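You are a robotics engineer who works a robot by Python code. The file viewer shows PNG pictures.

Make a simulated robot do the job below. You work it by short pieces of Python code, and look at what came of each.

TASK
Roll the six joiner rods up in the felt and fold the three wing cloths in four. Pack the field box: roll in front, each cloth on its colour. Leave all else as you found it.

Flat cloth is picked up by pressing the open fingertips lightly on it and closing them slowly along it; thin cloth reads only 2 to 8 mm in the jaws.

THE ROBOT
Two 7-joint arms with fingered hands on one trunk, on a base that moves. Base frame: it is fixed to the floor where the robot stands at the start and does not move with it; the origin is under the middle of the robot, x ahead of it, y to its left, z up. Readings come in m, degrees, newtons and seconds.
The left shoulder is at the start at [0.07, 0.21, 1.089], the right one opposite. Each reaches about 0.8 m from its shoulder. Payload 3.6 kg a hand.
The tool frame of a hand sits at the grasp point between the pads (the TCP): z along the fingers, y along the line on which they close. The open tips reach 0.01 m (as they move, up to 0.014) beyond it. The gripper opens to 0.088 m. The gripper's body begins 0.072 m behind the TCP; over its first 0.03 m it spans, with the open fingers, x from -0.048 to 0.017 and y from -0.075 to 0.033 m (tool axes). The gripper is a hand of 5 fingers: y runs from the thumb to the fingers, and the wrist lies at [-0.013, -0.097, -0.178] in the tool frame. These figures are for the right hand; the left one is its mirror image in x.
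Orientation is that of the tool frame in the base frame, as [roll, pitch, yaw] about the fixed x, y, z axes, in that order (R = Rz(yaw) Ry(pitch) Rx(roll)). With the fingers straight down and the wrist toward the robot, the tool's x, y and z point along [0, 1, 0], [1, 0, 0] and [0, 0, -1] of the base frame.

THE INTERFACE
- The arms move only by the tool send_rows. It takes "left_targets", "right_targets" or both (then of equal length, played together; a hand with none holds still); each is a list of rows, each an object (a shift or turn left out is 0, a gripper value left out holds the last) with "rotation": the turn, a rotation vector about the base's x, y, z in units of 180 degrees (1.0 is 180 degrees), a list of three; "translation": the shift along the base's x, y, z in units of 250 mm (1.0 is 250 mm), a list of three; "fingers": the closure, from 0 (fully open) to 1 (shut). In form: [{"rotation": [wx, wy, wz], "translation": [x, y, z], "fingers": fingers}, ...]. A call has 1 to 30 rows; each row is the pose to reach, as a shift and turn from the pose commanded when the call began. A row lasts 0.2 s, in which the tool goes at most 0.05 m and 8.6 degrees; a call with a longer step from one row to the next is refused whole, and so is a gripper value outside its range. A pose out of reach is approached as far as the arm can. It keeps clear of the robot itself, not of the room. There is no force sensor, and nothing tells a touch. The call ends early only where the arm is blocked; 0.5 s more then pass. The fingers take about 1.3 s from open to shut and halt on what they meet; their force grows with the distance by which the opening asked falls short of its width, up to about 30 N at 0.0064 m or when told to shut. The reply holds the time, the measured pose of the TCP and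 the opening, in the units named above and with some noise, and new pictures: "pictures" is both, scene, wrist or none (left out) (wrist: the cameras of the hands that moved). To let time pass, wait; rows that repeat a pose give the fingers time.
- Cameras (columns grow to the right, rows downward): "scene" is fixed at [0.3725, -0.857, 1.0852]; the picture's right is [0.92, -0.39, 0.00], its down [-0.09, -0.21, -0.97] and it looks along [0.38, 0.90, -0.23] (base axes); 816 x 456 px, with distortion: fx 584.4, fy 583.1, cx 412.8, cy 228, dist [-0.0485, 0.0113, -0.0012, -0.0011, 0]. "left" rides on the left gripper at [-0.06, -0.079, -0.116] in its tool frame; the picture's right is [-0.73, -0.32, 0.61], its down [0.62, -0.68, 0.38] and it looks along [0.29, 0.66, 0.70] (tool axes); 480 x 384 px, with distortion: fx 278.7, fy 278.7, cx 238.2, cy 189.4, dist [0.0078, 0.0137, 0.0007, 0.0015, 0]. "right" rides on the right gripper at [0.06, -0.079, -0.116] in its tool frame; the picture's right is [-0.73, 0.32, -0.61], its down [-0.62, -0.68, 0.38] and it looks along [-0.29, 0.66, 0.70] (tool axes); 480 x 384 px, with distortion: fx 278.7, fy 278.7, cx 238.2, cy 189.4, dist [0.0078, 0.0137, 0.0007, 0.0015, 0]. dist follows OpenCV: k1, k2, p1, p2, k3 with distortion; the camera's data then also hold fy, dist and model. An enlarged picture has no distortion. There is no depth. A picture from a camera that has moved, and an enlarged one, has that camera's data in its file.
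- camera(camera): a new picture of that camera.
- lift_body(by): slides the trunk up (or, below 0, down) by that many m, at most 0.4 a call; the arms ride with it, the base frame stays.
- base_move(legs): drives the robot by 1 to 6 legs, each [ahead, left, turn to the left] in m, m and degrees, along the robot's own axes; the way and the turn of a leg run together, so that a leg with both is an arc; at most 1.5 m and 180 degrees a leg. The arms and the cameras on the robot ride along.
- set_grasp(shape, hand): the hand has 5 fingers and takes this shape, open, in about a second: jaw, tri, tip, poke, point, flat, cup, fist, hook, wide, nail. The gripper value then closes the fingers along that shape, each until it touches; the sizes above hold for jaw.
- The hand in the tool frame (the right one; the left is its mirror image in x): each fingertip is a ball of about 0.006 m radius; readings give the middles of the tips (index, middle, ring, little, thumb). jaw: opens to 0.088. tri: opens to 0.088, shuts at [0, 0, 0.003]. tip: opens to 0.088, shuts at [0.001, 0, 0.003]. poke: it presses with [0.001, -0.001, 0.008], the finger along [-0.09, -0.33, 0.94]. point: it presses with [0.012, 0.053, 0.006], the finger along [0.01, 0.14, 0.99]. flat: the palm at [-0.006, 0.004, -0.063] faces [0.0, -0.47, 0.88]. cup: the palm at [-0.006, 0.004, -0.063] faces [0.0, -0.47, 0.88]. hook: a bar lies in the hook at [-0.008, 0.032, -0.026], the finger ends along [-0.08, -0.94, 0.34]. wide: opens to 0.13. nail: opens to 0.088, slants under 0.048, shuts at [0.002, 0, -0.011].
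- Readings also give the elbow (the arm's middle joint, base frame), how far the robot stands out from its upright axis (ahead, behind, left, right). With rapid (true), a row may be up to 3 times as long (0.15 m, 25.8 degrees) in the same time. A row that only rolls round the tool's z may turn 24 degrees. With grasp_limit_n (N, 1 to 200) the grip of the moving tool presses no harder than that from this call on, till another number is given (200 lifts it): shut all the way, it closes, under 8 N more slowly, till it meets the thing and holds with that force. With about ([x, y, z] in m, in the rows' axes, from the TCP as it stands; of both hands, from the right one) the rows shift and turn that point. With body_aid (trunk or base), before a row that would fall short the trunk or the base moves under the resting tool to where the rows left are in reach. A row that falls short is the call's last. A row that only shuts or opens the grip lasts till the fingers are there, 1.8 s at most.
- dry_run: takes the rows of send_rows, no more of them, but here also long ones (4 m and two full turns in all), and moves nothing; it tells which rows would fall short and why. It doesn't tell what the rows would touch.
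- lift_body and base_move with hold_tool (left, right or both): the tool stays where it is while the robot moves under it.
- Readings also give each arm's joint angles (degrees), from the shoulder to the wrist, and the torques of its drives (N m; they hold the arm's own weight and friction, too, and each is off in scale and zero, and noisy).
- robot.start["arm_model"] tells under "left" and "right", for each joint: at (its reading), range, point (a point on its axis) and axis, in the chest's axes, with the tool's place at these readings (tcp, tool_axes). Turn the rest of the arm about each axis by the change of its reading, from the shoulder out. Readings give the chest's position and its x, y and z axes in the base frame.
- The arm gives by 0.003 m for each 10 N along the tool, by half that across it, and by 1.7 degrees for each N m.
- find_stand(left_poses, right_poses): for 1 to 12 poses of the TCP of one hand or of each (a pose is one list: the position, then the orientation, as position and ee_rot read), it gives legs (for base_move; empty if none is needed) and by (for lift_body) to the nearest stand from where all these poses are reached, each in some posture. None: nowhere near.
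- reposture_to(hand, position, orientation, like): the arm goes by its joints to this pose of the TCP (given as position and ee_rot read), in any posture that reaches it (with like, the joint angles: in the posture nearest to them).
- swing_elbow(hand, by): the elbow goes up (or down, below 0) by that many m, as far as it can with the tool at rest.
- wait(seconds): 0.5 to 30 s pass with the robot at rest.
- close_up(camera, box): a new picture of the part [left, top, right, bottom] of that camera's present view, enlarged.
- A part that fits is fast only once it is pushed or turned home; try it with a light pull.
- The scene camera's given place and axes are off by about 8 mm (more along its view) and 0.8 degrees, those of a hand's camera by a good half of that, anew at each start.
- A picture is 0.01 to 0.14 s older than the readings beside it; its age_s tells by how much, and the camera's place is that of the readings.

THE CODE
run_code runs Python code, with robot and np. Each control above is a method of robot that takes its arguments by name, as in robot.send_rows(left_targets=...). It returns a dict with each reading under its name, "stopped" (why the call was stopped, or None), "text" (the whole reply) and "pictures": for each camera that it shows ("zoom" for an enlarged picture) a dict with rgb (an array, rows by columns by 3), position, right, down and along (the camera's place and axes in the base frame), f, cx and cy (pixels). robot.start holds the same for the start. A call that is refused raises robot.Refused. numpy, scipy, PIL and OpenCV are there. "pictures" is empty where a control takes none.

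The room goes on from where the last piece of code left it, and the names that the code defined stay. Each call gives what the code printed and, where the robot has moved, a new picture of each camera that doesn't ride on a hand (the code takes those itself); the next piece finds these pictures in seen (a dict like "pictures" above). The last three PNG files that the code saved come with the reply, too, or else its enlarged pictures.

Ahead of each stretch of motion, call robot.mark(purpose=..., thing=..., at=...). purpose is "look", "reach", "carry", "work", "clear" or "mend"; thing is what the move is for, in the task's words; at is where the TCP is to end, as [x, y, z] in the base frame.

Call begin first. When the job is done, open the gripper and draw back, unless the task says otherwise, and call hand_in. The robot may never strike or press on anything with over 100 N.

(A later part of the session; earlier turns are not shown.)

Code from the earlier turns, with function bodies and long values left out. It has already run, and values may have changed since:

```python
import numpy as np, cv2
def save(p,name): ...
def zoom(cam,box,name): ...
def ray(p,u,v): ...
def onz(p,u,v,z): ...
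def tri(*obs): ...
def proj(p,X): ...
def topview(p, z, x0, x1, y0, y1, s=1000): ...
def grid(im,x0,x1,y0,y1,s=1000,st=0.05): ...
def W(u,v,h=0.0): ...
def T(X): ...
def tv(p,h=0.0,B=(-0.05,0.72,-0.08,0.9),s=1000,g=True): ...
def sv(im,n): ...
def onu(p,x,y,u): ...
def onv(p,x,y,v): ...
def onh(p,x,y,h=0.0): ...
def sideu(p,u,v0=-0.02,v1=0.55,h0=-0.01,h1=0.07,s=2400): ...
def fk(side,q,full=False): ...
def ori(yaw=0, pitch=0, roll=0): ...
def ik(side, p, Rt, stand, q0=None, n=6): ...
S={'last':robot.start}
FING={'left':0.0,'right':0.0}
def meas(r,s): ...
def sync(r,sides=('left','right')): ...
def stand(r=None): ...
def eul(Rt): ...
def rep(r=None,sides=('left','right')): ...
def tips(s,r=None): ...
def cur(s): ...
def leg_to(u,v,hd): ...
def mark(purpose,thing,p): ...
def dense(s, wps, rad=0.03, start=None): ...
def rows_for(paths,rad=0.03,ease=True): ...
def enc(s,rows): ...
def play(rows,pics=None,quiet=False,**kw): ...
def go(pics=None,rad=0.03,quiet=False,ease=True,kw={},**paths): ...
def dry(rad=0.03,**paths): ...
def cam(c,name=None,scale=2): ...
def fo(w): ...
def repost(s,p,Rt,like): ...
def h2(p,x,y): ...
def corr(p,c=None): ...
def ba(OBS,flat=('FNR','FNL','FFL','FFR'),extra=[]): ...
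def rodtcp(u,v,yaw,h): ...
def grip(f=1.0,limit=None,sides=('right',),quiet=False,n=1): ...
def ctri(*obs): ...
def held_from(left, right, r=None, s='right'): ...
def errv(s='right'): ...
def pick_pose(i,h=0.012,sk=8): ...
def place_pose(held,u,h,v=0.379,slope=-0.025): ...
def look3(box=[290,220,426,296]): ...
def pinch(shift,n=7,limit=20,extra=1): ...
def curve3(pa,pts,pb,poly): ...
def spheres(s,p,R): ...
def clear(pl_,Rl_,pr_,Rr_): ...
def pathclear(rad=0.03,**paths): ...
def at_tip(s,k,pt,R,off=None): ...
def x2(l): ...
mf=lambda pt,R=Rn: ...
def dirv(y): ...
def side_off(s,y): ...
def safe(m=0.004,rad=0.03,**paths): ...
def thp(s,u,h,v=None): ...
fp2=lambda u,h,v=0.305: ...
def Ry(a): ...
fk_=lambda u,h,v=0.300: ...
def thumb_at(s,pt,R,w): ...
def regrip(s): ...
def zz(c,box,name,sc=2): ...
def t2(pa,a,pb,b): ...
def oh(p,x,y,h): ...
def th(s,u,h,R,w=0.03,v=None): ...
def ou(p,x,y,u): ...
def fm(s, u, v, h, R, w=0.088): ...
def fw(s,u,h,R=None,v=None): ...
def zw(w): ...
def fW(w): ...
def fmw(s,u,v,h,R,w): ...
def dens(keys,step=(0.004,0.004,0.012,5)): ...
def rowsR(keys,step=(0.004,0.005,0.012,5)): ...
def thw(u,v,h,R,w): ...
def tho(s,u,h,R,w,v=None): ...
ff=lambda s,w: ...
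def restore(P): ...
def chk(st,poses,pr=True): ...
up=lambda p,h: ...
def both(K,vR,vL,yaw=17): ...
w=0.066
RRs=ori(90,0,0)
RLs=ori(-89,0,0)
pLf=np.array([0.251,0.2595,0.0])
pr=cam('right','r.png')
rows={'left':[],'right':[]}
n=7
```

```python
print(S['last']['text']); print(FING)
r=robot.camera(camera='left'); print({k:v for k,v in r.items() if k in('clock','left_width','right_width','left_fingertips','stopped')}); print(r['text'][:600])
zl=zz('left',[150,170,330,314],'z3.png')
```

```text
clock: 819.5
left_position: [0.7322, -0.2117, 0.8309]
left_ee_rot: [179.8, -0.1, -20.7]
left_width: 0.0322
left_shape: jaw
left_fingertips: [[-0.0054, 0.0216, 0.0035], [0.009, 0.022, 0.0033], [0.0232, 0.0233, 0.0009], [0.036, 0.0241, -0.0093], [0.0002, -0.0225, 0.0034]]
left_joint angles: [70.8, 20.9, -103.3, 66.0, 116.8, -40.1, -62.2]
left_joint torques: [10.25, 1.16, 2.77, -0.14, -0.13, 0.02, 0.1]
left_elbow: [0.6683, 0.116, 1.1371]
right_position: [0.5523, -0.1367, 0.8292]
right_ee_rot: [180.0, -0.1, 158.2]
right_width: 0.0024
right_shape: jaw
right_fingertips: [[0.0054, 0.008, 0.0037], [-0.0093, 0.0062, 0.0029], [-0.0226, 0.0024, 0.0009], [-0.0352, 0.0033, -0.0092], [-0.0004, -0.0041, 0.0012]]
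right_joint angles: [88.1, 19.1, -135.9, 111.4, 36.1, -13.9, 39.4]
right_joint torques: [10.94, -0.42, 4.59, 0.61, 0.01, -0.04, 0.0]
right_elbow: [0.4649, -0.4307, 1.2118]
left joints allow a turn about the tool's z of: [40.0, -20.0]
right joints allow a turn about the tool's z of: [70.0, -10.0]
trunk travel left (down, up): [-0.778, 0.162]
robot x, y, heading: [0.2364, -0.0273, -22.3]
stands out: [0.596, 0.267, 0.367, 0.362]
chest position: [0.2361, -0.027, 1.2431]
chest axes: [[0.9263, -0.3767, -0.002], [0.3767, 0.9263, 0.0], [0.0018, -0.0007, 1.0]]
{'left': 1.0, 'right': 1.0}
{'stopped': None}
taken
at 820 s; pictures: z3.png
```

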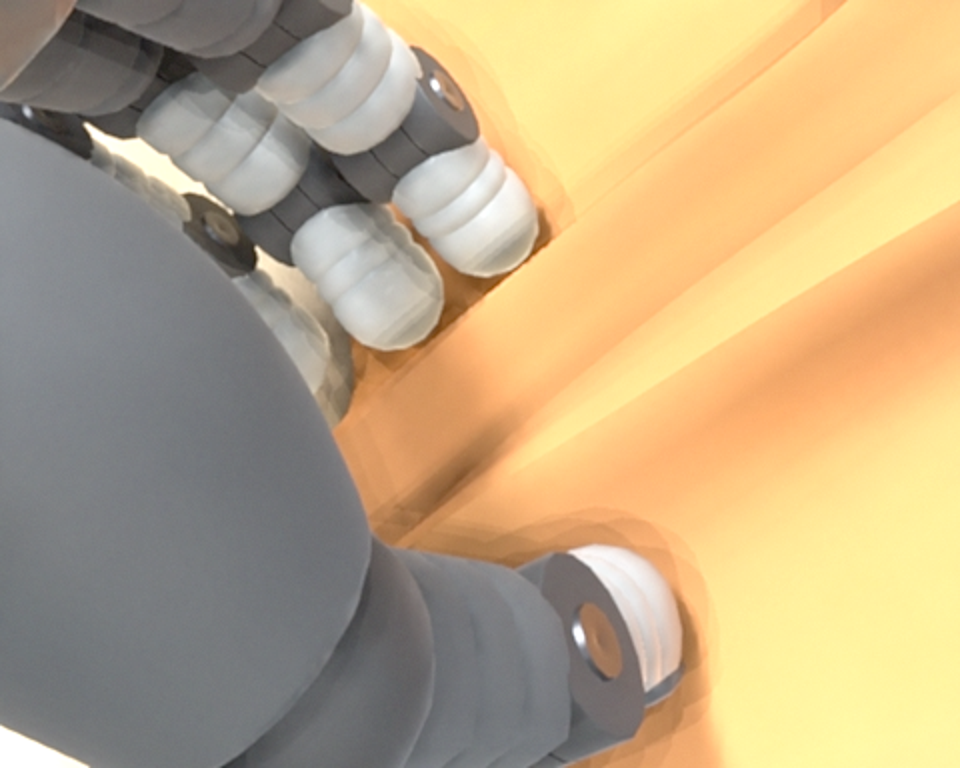

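```python
mark('mend','orange wing cloth',up(pLf,0.009))
rows={'left':[(up(pLf,0.0088),RLs,fo(x)) for x in (0.026,0.018,0.010,0.0,0.0)]}
play(rows,grasp_limit_n=20)
print(S['last']['left_fingertips'],S['last']['right_width'])
zl=zz('left',[150,170,330,314],'z3.png'); zs=zz('scene',[260,210,560,400],'z2.png')
```

```text
t 835.0 stopped None stand [-0.279  0.247 -0.5    1.243]
  left at [0.2494 0.2594 0.0098] [-88.9  -0.2   0.1] err [-1.6 -0.1  1. ] w 0.0326 q [71, 21, -103, 66, 117, -40, -62]
[[-0.0053, 0.0221, 0.0041], [0.009, 0.022, 0.0033], [0.0232, 0.0233, 0.0009], [0.036, 0.0241, -0.0093], [0.0004, -0.0226, 0.0021]] 0.0023
at 835 s; pictures: scene, z3.png, z2.png
```

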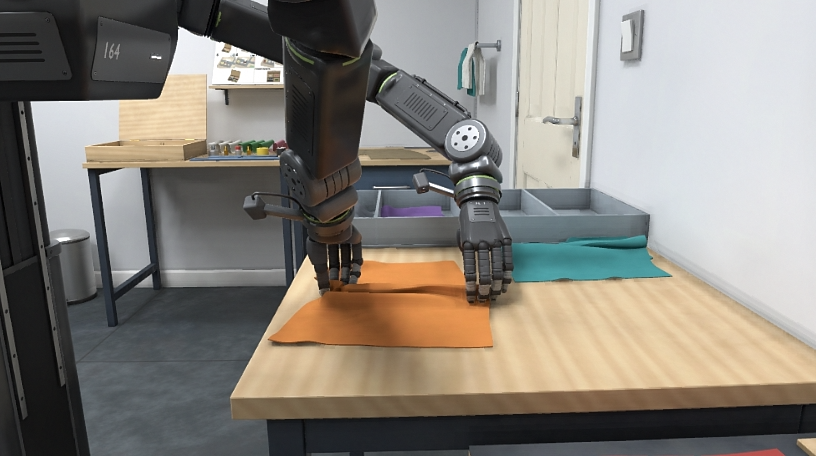

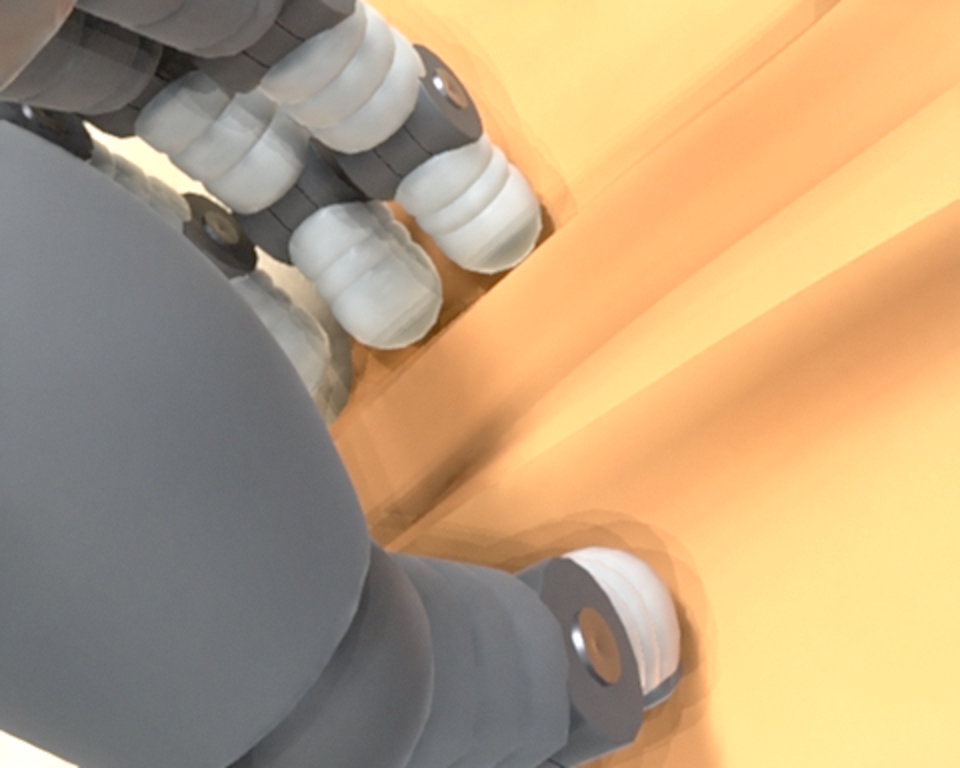

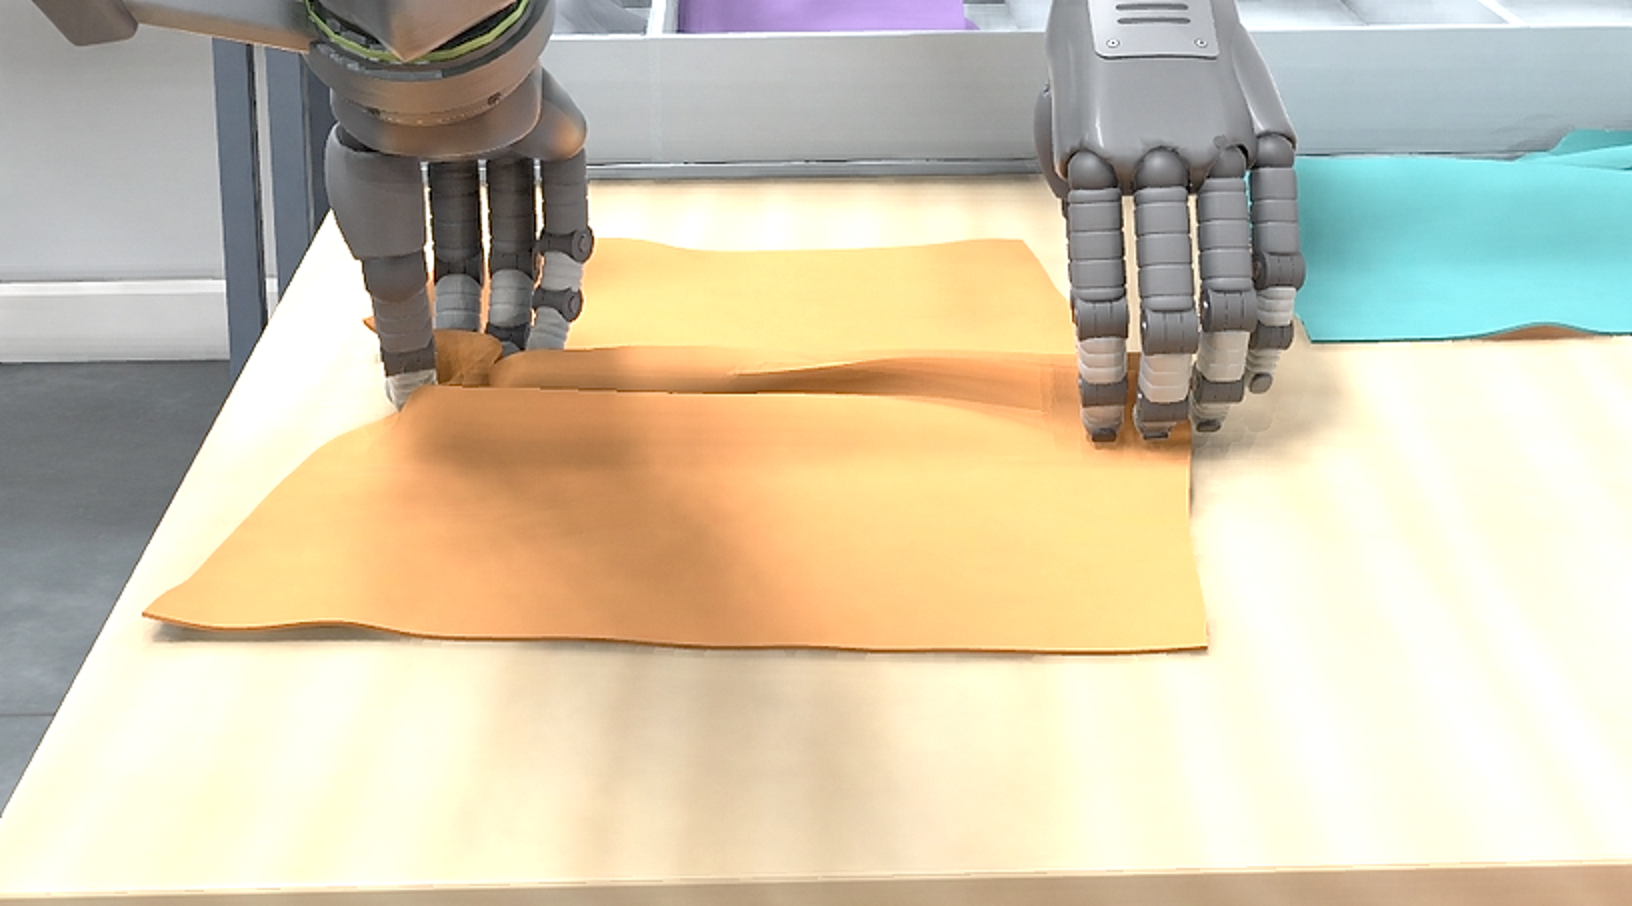

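```python
print(oh(zs,1207,648,0.001),oh(zs,1022,240,0.002),oh(zs,143,615,0.005))
pL2=np.array([0.248,0.2655,0]); pR2=np.array([0.066,0.2625,0])
rows={'left':[(up(pLf,0.014),RLs,fo(0.04)),(up((pLf+pL2)/2,0.018),RLs,fo(0.046)),(up(pL2,0.016),RLs,fo(0.046)),(up(pL2,0.012),RLs,fo(0.046)),(up(pL2,0.0088),RLs,fo(0.046))],
      'right':[((0.056,0.262,0.011),RRs,fo(0.012)),((0.057,0.262,0.013),RRs,fo(0.022)),((0.061,0.262,0.013),RRs,fo(0.022)),(up(pR2,0.012),RRs,fo(0.022)),(up(pR2,0.0098),RRs,fo(0.022))]}
play(rows); print(tips('left'),tips('right'))
zr=zz('right',[130,120,370,384],'z1.png'); zl=zz('left',[110,120,350,384],'z3.png'); zs=zz('scene',[260,210,560,400],'z2.png')
```

```text
[0.2519 0.1026 0.001 ] [0.2396 0.4312 0.002 ] [0.0088 0.1193 0.005 ]
t 836.6 stopped None stand [-0.279  0.247 -0.5    1.241]
  left at [0.2478 0.2658 0.0092] [-88.9  -0.1   0. ] err [-0.2  0.3  0.4] w 0.0465 q [71, 22, -103, 68, 116, -40, -62]
  right at [0.0654 0.2623 0.0122] [90.   0.   0.1] err [-0.6 -0.2  2.4] w 0.0203 q [90, 18, -137, 110, 38, -12, 39]
[[0.244  0.2366 0.006 ]
 [0.2579 0.2368 0.0056]
 [0.2725 0.2355 0.0075]
 [0.2842 0.235  0.0194]
 [0.2469 0.2958 0.0066]] [[0.0604 0.2732 0.0111]
 [0.075  0.2766 0.0104]
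 [0.0883 0.2765 0.0111]
 [0.1022 0.2769 0.0224]
 [0.064  0.2575 0.014 ]]
at 837 s; pictures: scene, z1.png, z3.png, z2.png
```

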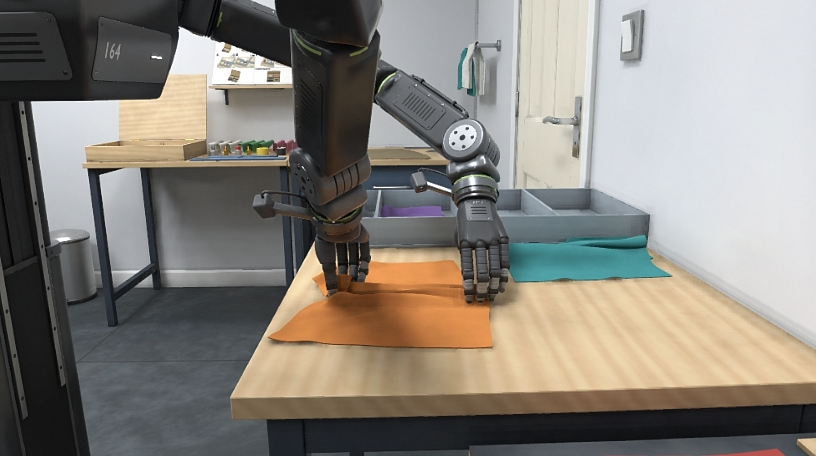

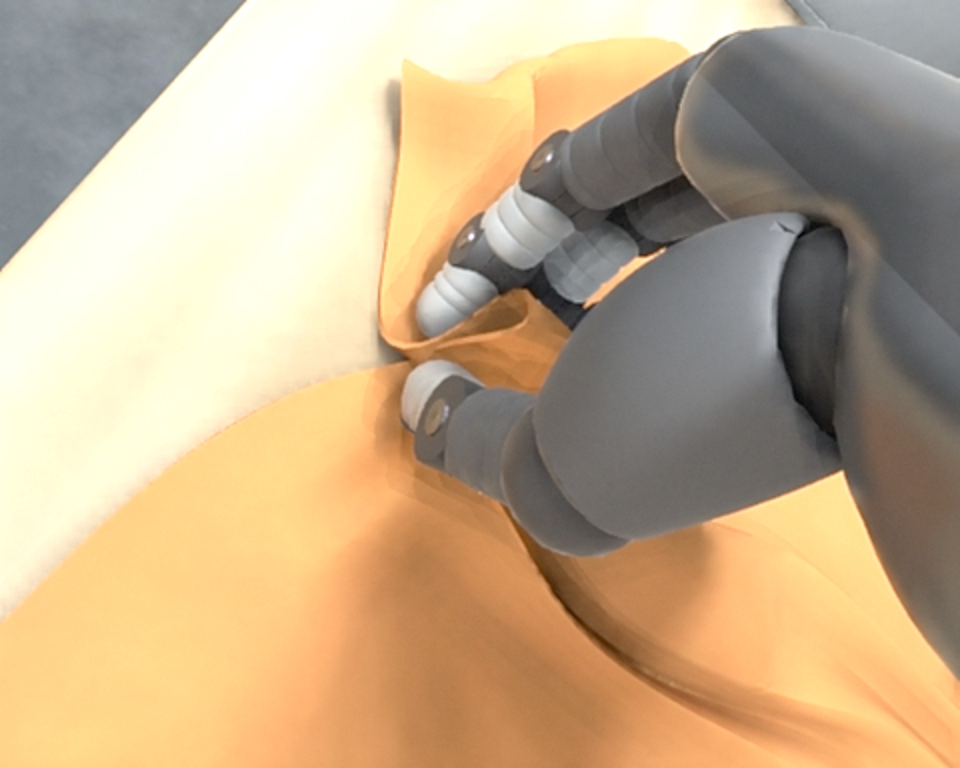

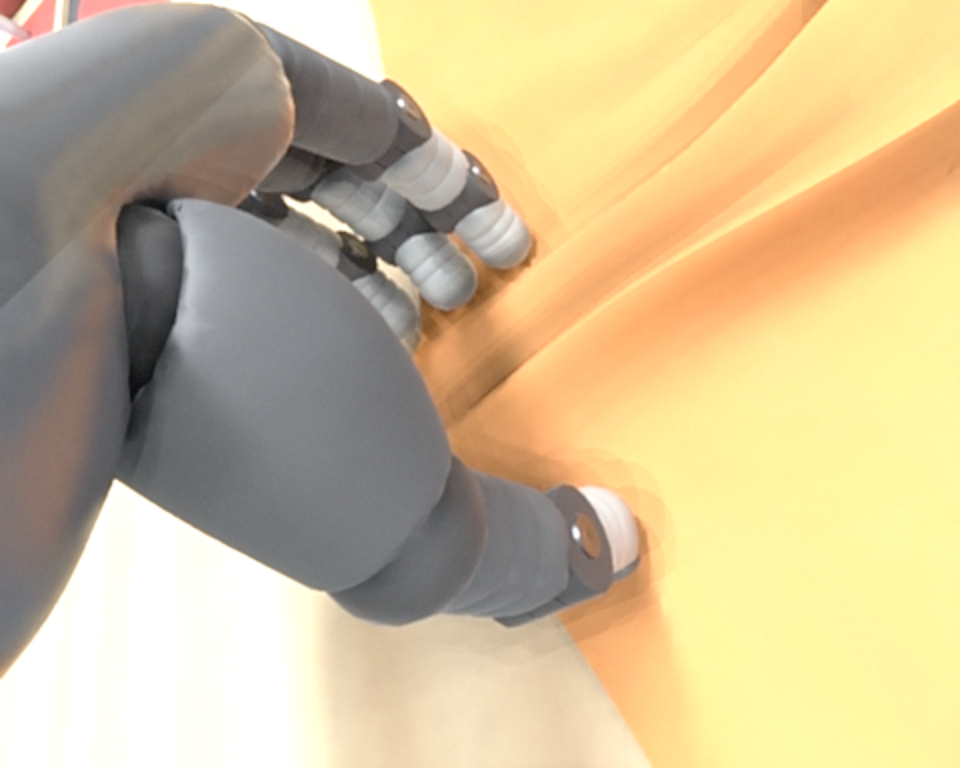

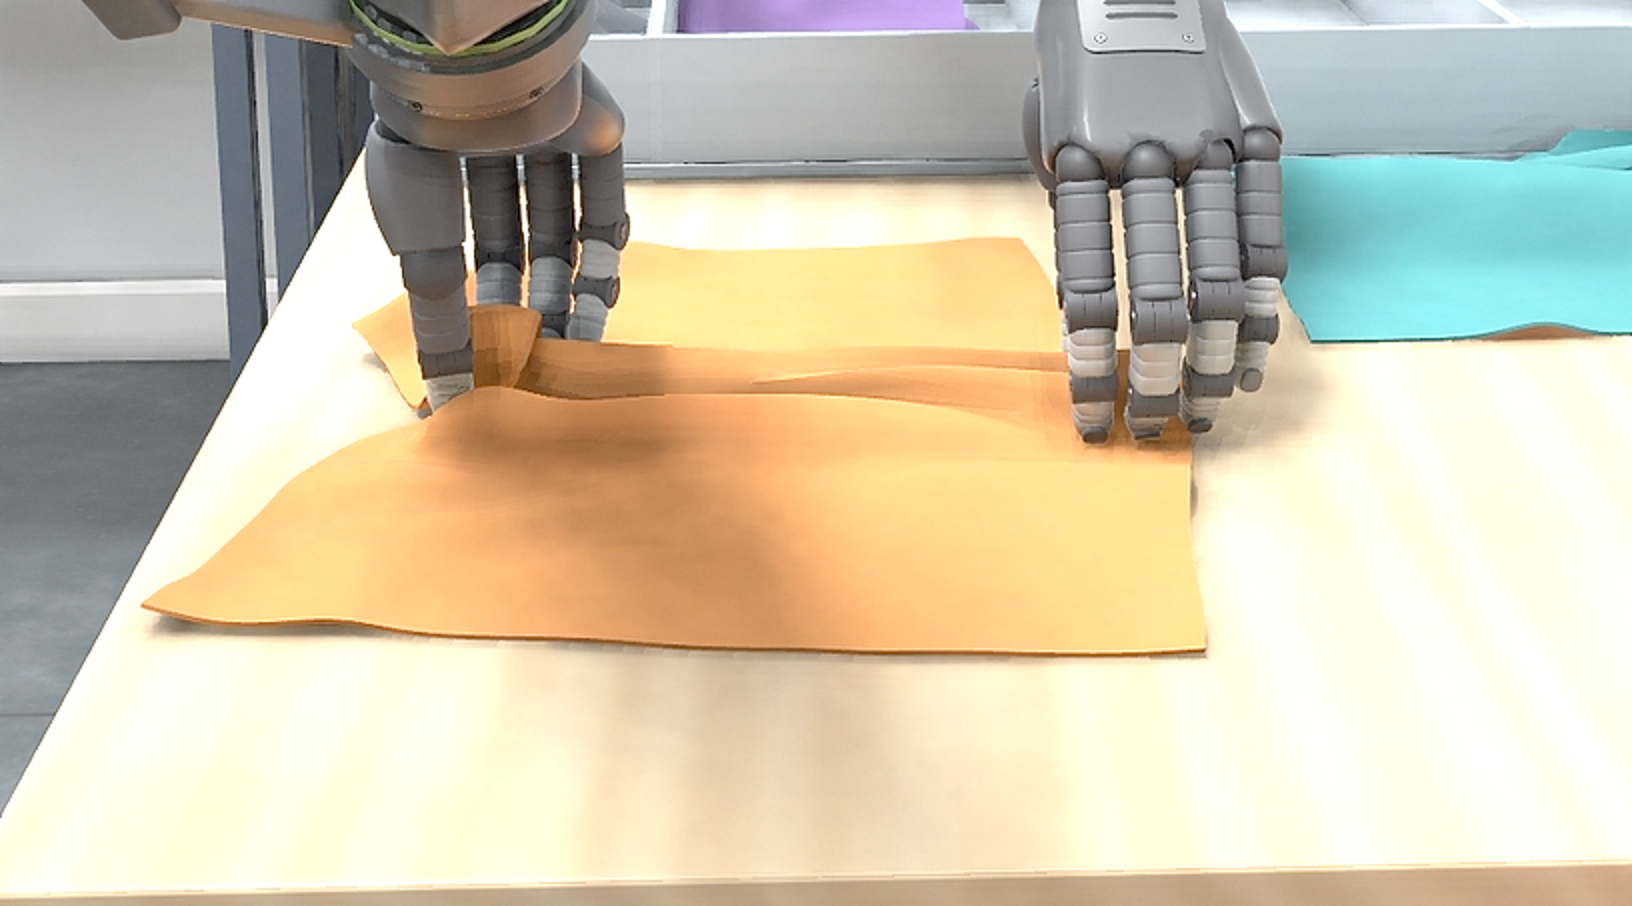

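```python
mark('reach','orange wing cloth',up(pR2,0.01))
n=7
rows={'left':[(up(pL2,0.0082),RLs,fo(0.046*(1-(i+1)/n))) for i in range(n)],'right':[(up(pR2,0.0102),RRs,fo(0.022*max(0,1-(i+1)/4))) for i in range(n)]}
play(rows,grasp_limit_n=20)
print(S['last']['left_fingertips'],S['last']['right_fingertips'])
zr=zz('right',[130,120,370,384],'z1.png'); zl=zz('left',[110,120,350,384],'z3.png'); zs=zz('scene',[260,210,560,400],'z2.png')
```

```text
t 840.0 stopped None stand [-0.279  0.247 -0.5    1.241]
  left at [0.2458 0.2672 0.0083] [-89.   -0.1  -0.1] err [-2.2  1.7  0.1] w 0.0104 q [70, 22, -103, 68, 116, -40, -62]
  right at [0.0653 0.2621 0.0123] [90.   0.   0.1] err [-0.7 -0.4  2.1] w 0.0046 q [90, 18, -137, 110, 38, -12, 39]
[[-0.005, 0.0112, 0.0022], [0.0087, 0.011, 0.0021], [0.0242, 0.0083, -0.0001], [0.0352, 0.0092, -0.0098], [-0.0026, -0.002, -0.0009]] [[0.0073, 0.008, 0.0029], [-0.0096, 0.01, 0.0041], [-0.0228, 0.0036, -0.0003], [-0.0347, 0.0043, -0.0105], [0.0003, -0.0029, 0.0007]]
at 840 s; pictures: scene, z1.png, z3.png, z2.png
```

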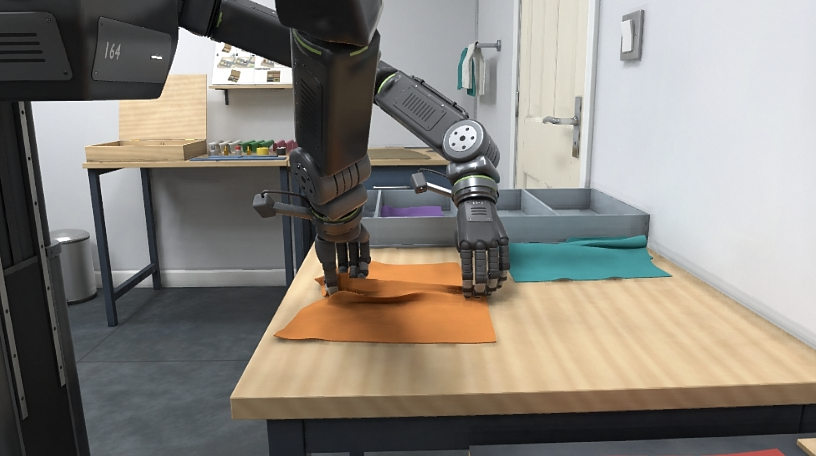

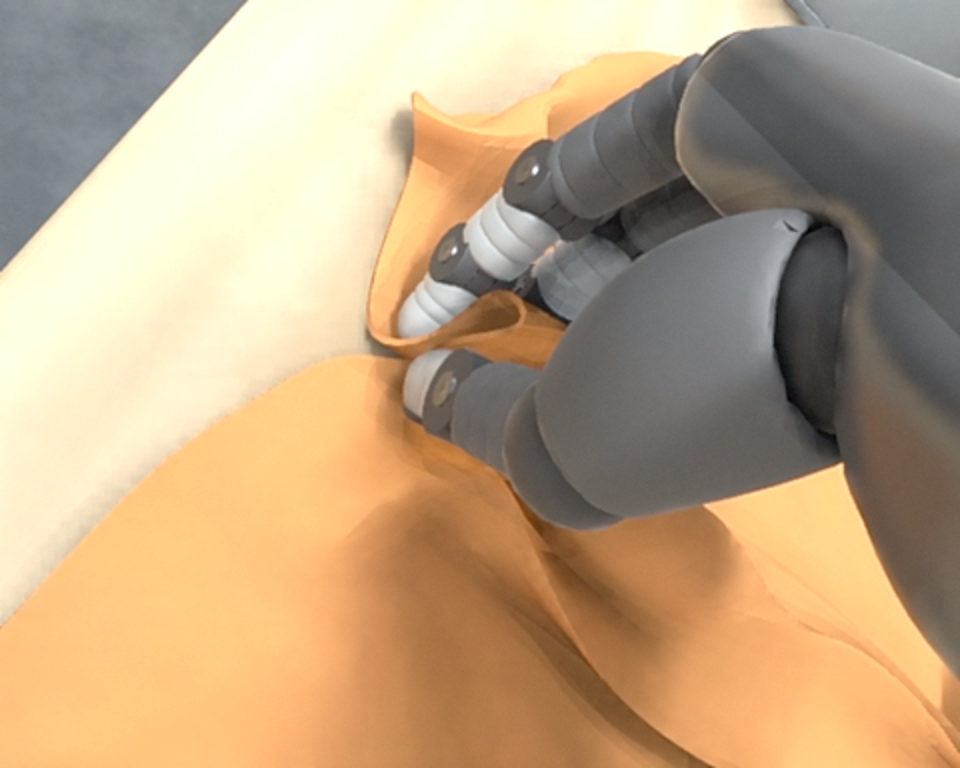

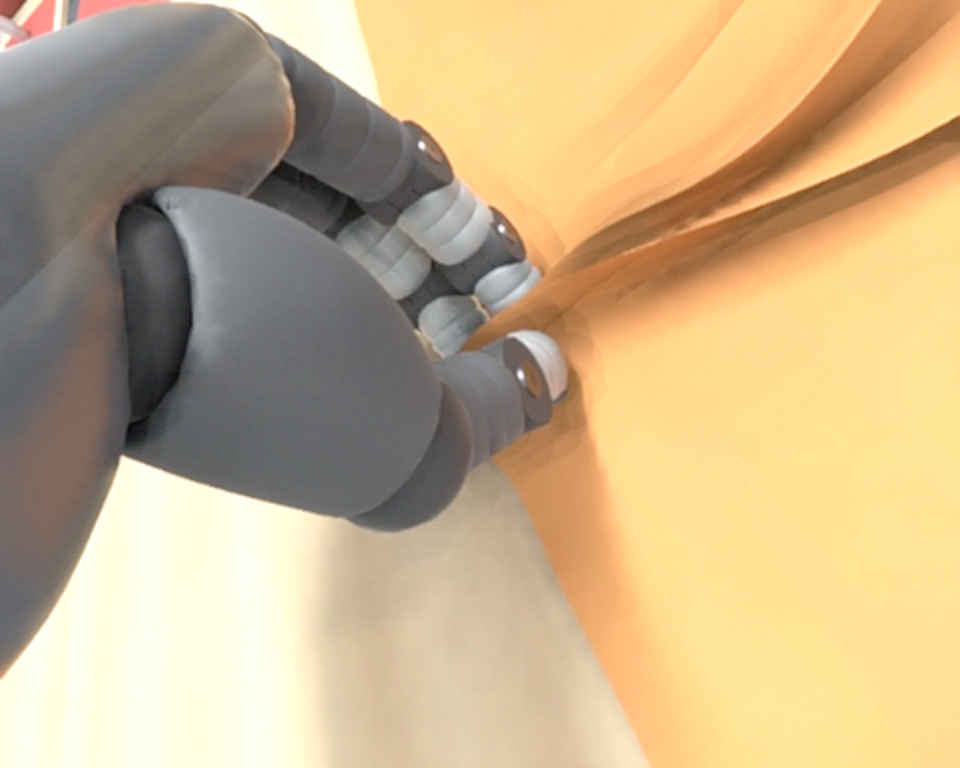

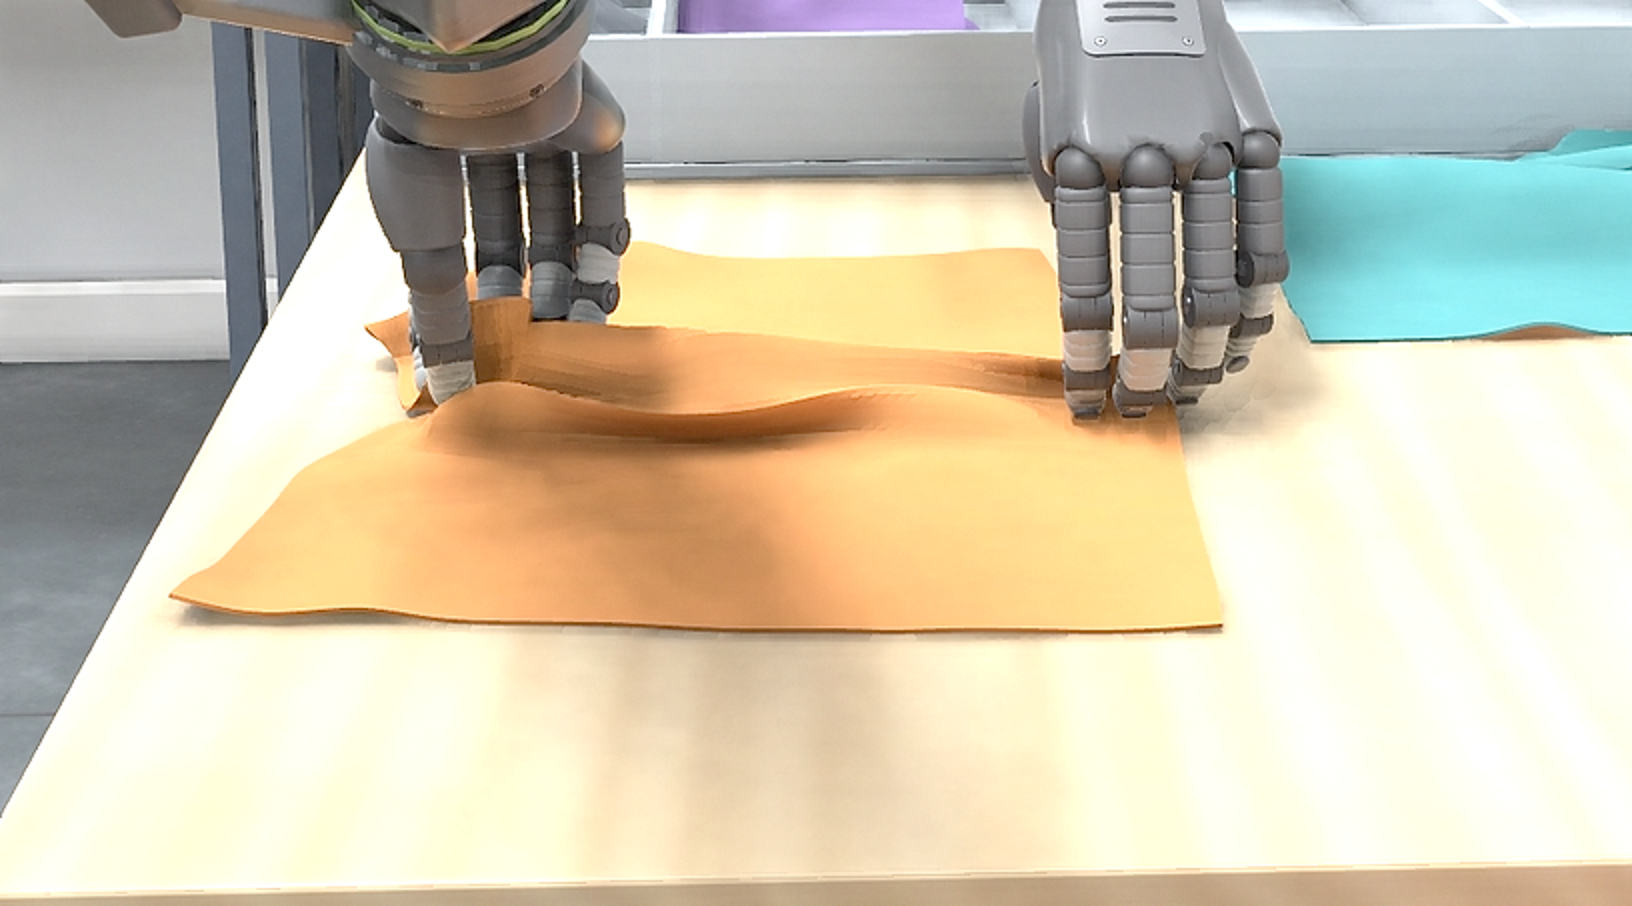

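```python
mark('work','orange wing cloth',(0.075,0.385,0.014))
P=dict(right=[((0.065,0.261,0.03),None,None,0.012),((0.072,0.21,0.13),None,None,0.03),((0.078,0.155,0.195),None,None,0.03)],
       left=[((0.25,0.264,0.028),None,None,0.012),((0.266,0.212,0.128),None,None,0.03),((0.275,0.157,0.193),None,None,0.03)])
safe(**P); r=dry(**P); assert 'every row' in r['text']
go(**P)
print(S['last']['left_fingertips'],S['last']['right_fingertips'])
pr=cam('right','r.png');pl=cam('left','l.png'); zs=zz('scene',[270,120,570,340],'z2.png')
```

```text
clear 0.083
10 rows: every row is in reach
left fingertips at the last pose, as now bent (base frame): [[0.709, -0.324, 1.011], [0.722, -0.329, 1.011], [0.737, -0.331, 1.013], [0.748, -0.336, 1.023], [0.716, -0.312, 1.014]]
right fingertips at the last pose, as now bent (base frame): [[0.53, -0.235, 1.014], [0.547, -0.239, 1.012], [0.556, -0.25, 1.016], [0.568, -0.253, 1.026], [0.532, -0.247, 1.015]]
t 843.1 stopped None stand [-0.279  0.247 -0.5    1.241]
  right at [0.0783 0.1542 0.1962] [90.1 -0.2  0.3] err [ 0.3 -0.8  1.2] w 0.0046 q [113, 52, -126, 130, 108, -33, -29]
  left at [0.2744 0.1577 0.1923] [-89.    0.   -0.1] err [-0.6  0.7 -0.7] w 0.0058 q [90, 10, -100, 66, 120, -51, -44]
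[[-0.0053, 0.0114, 0.0041], [0.0091, 0.0106, 0.0029], [0.024, 0.0041, -0.0001], [0.0354, 0.0066, -0.0105], [-0.0018, -0.0015, 0.0003]] [[0.0073, 0.008, 0.0029], [-0.0096, 0.01, 0.0041], [-0.0242, 0.0055, 0.0008], [-0.0347, 0.0043, -0.0105], [0.0012, -0.0036, -0.0004]]
at 845 s; pictures: scene, r.png, l.png, z2.png
```

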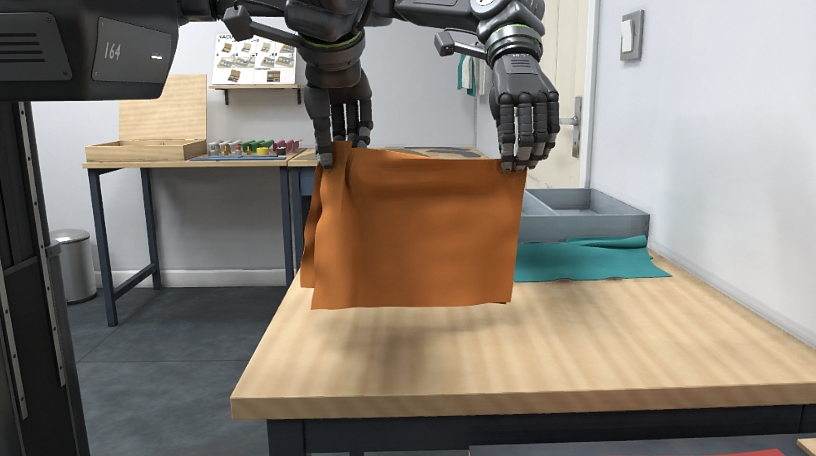

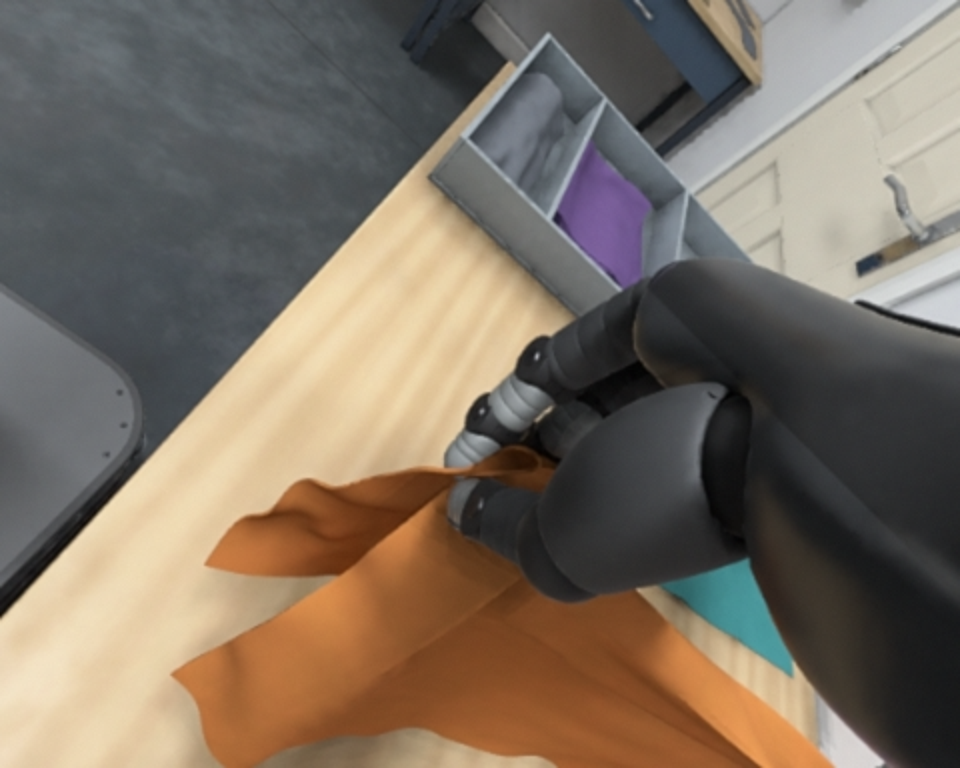

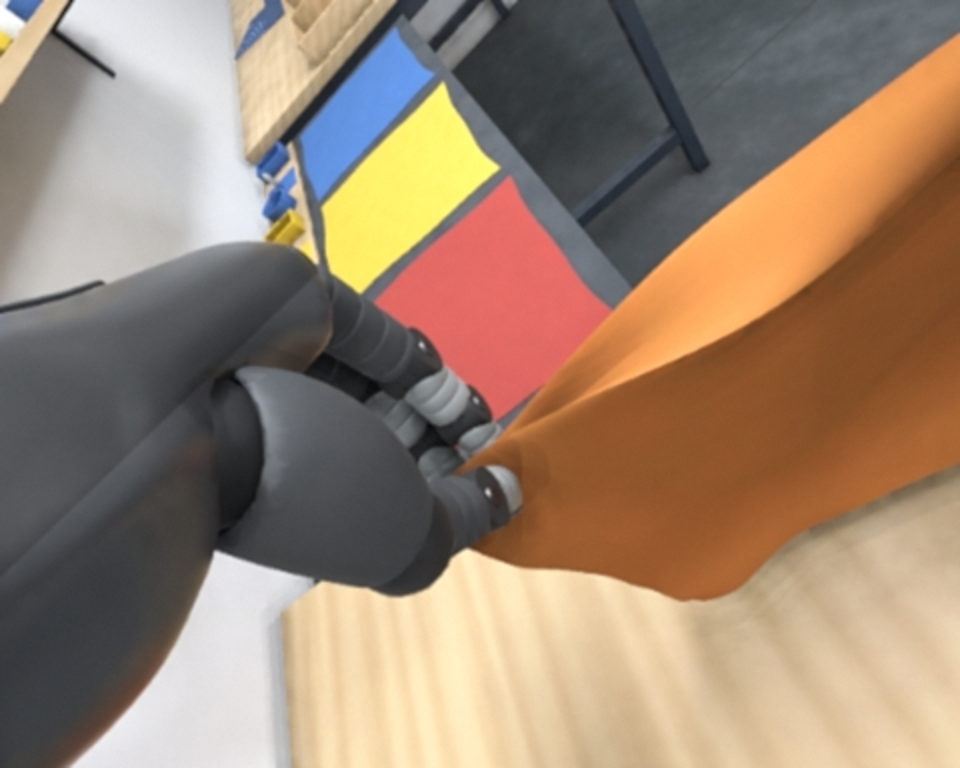

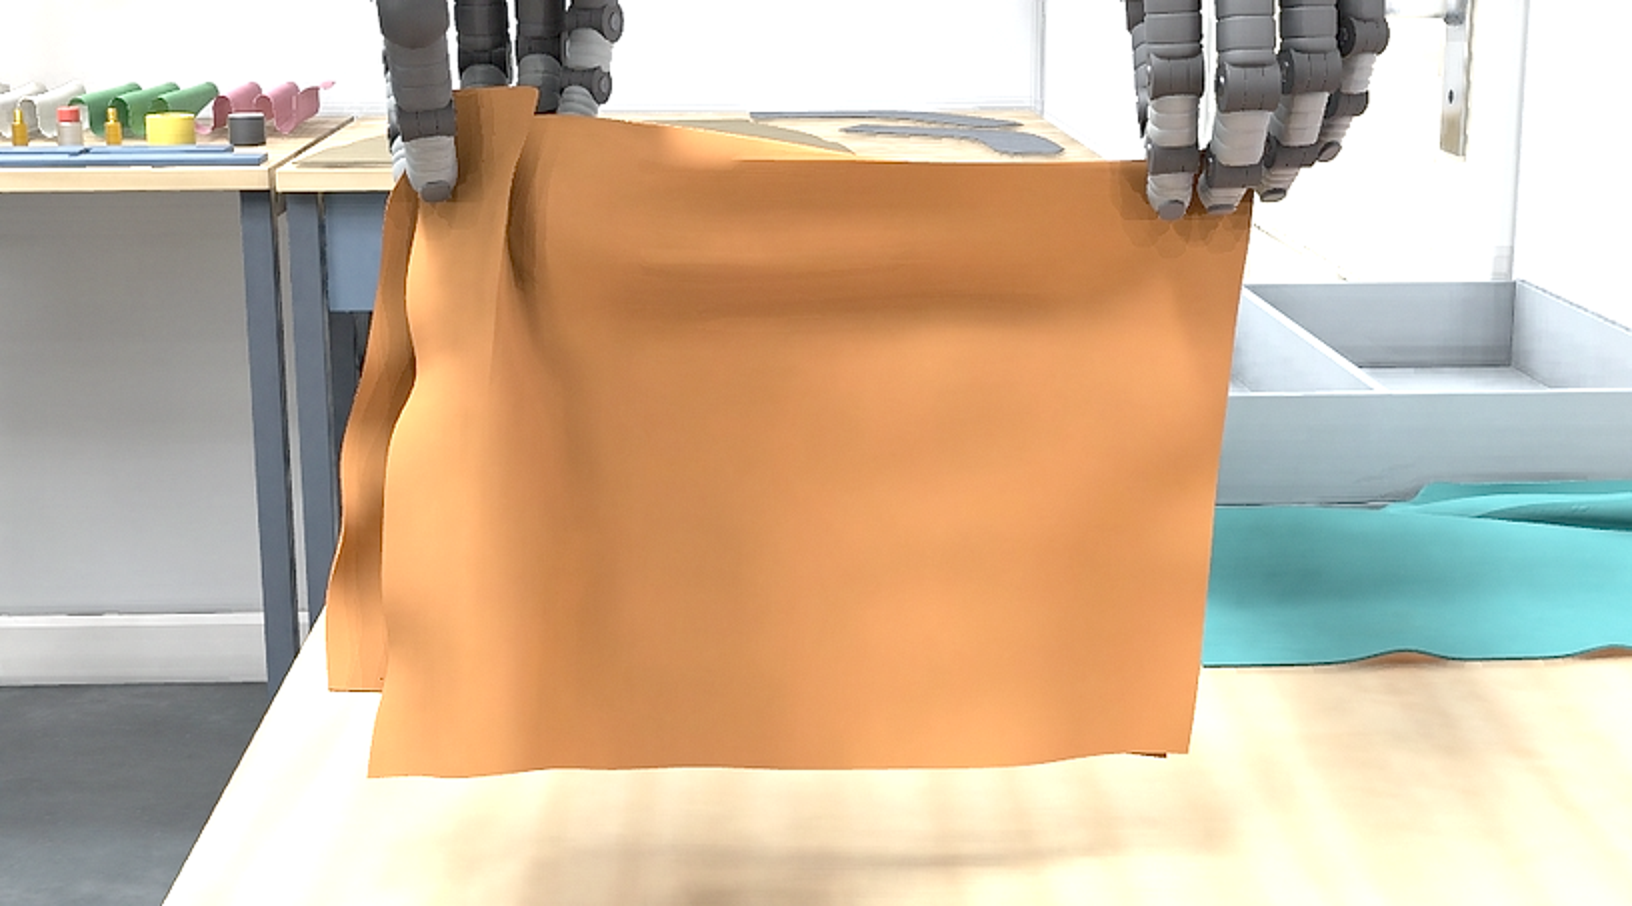

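```python
print(t2(zs,(368,777),pr,(171,674)),t2(zs,(328,690),pr,(205,565)))
KR=[(0.075,0.195,0.165),(0.073,0.28,0.10),(0.072,0.355,0.042),(0.072,0.38,0.02),(0.072,0.383,0.014)]
KL=[(0.276,0.195,0.163),(0.275,0.28,0.098),(0.274,0.355,0.040),(0.274,0.38,0.019),(0.274,0.383,0.013)]
pit=[0,5,12,15,15]; sp=[0.025,0.028,0.028,0.018,0.01]
P=dict(right=[(k,ori(90,a,0),None,s) for k,a,s in zip(KR,pit,sp)],left=[(k,ori(-89,-a,0),None,s) for k,a,s in zip(KL,pit,sp)])
safe(**P); r=dry(0.02,**P)
```

```text
(array([0.059 , 0.104 , 0.0454]), np.float64(0.0007)) (array([0.0439, 0.1391, 0.0572]), np.float64(0.0001))
clear 0.094
13 rows: every row is in reach
left fingertips at the last pose, as now bent (base frame): [[0.791, -0.114, 0.832], [0.805, -0.118, 0.832], [0.821, -0.118, 0.834], [0.832, -0.121, 0.844], [0.799, -0.102, 0.832]]
right fingertips at the last pose, as now bent (base frame): [[0.609, -0.022, 0.831], [0.625, -0.027, 0.829], [0.637, -0.036, 0.833], [0.648, -0.037, 0.844], [0.611, -0.033, 0.836]]
at 845 s; pictures: scene
```

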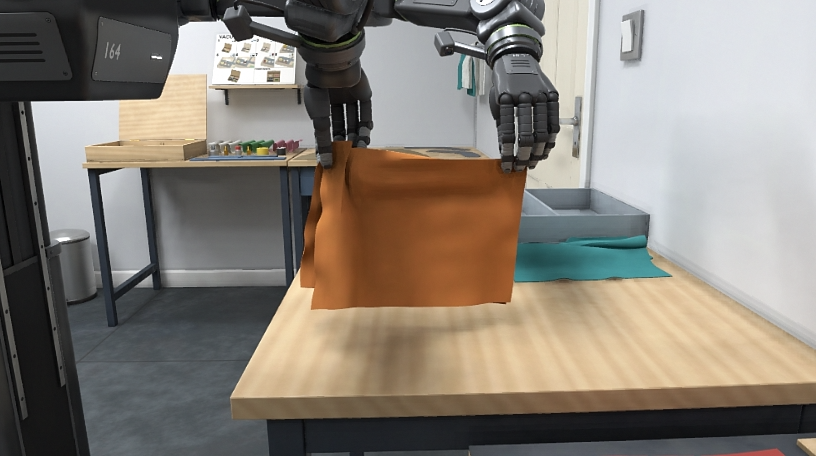

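```python
go(rad=0.02,**P)
zs=zz('scene',[290,200,530,340],'z1.png')
mark('clear','orange wing cloth',(0.13,0.27,0.09))
pL,RL=cur('left'); pR,RR=cur('right')
P=dict(right=[(pR+(0,0.008,0.006),None,fo(0.03),0.004),(pR+(0,0.008,0.04),ori(86,8,0),fo(0.05),0.02),((0.13,0.25,0.09),ori(50,0,0),fo(0.068))],
       left=[(pL+(0,0.008,0.006),None,fo(0.03),0.004),(pL+(0,0.008,0.04),ori(-86,-8,0),fo(0.05),0.02),((0.21,0.40,0.09),ori(-45,0,0),fo(0.068))])
safe(rad=0.015,**P); go(rad=0.015,**P)
pr=cam('right');pl=cam('left'); zs=zz('scene',[290,200,530,340],'z2.png')
B_=(0.0,0.36,0.12,0.48)
a=tv(corr(pr),0.004,B_,1500); b=tv(corr(pl),0.004,B_,1500); c=tv(corr(zs),0.004,B_,1500)
sv(np.hstack([b,a,c]),'tv.png')
```

```text
t 849.2 stopped None stand [-0.279  0.247 -0.5    1.243]
  right at [0.0711 0.3808 0.0151] [90.  15.   0.2] err [-0.9 -2.2  1.1] w 0.0047 q [77, -2, -116, 89, 73, -43, 8]
  left at [0.2734 0.3849 0.0122] [-88.9 -14.9  -0.2] err [-0.6  1.9 -0.8] w 0.0057 q [59, 33, -84, 53, 134, -58, -96]
clear 0.077
t 852.1 stopped None stand [-0.279  0.247 -0.5    1.241]
  right at [0.1303 0.25   0.0911] [50.  0.  0.] err [ 0.3 -0.   1.1] w 0.0691 q [73, 35, -102, 120, 38, -52, 51]
  left at [0.2091 0.4008 0.0891] [-44.9  -0.1  -0.1] err [-0.9  0.8 -0.9] w 0.0688 q [88, 54, -116, 110, 60, -30, 28]
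at 852 s; pictures: scene, z1.png, z2.png, tv.png
```

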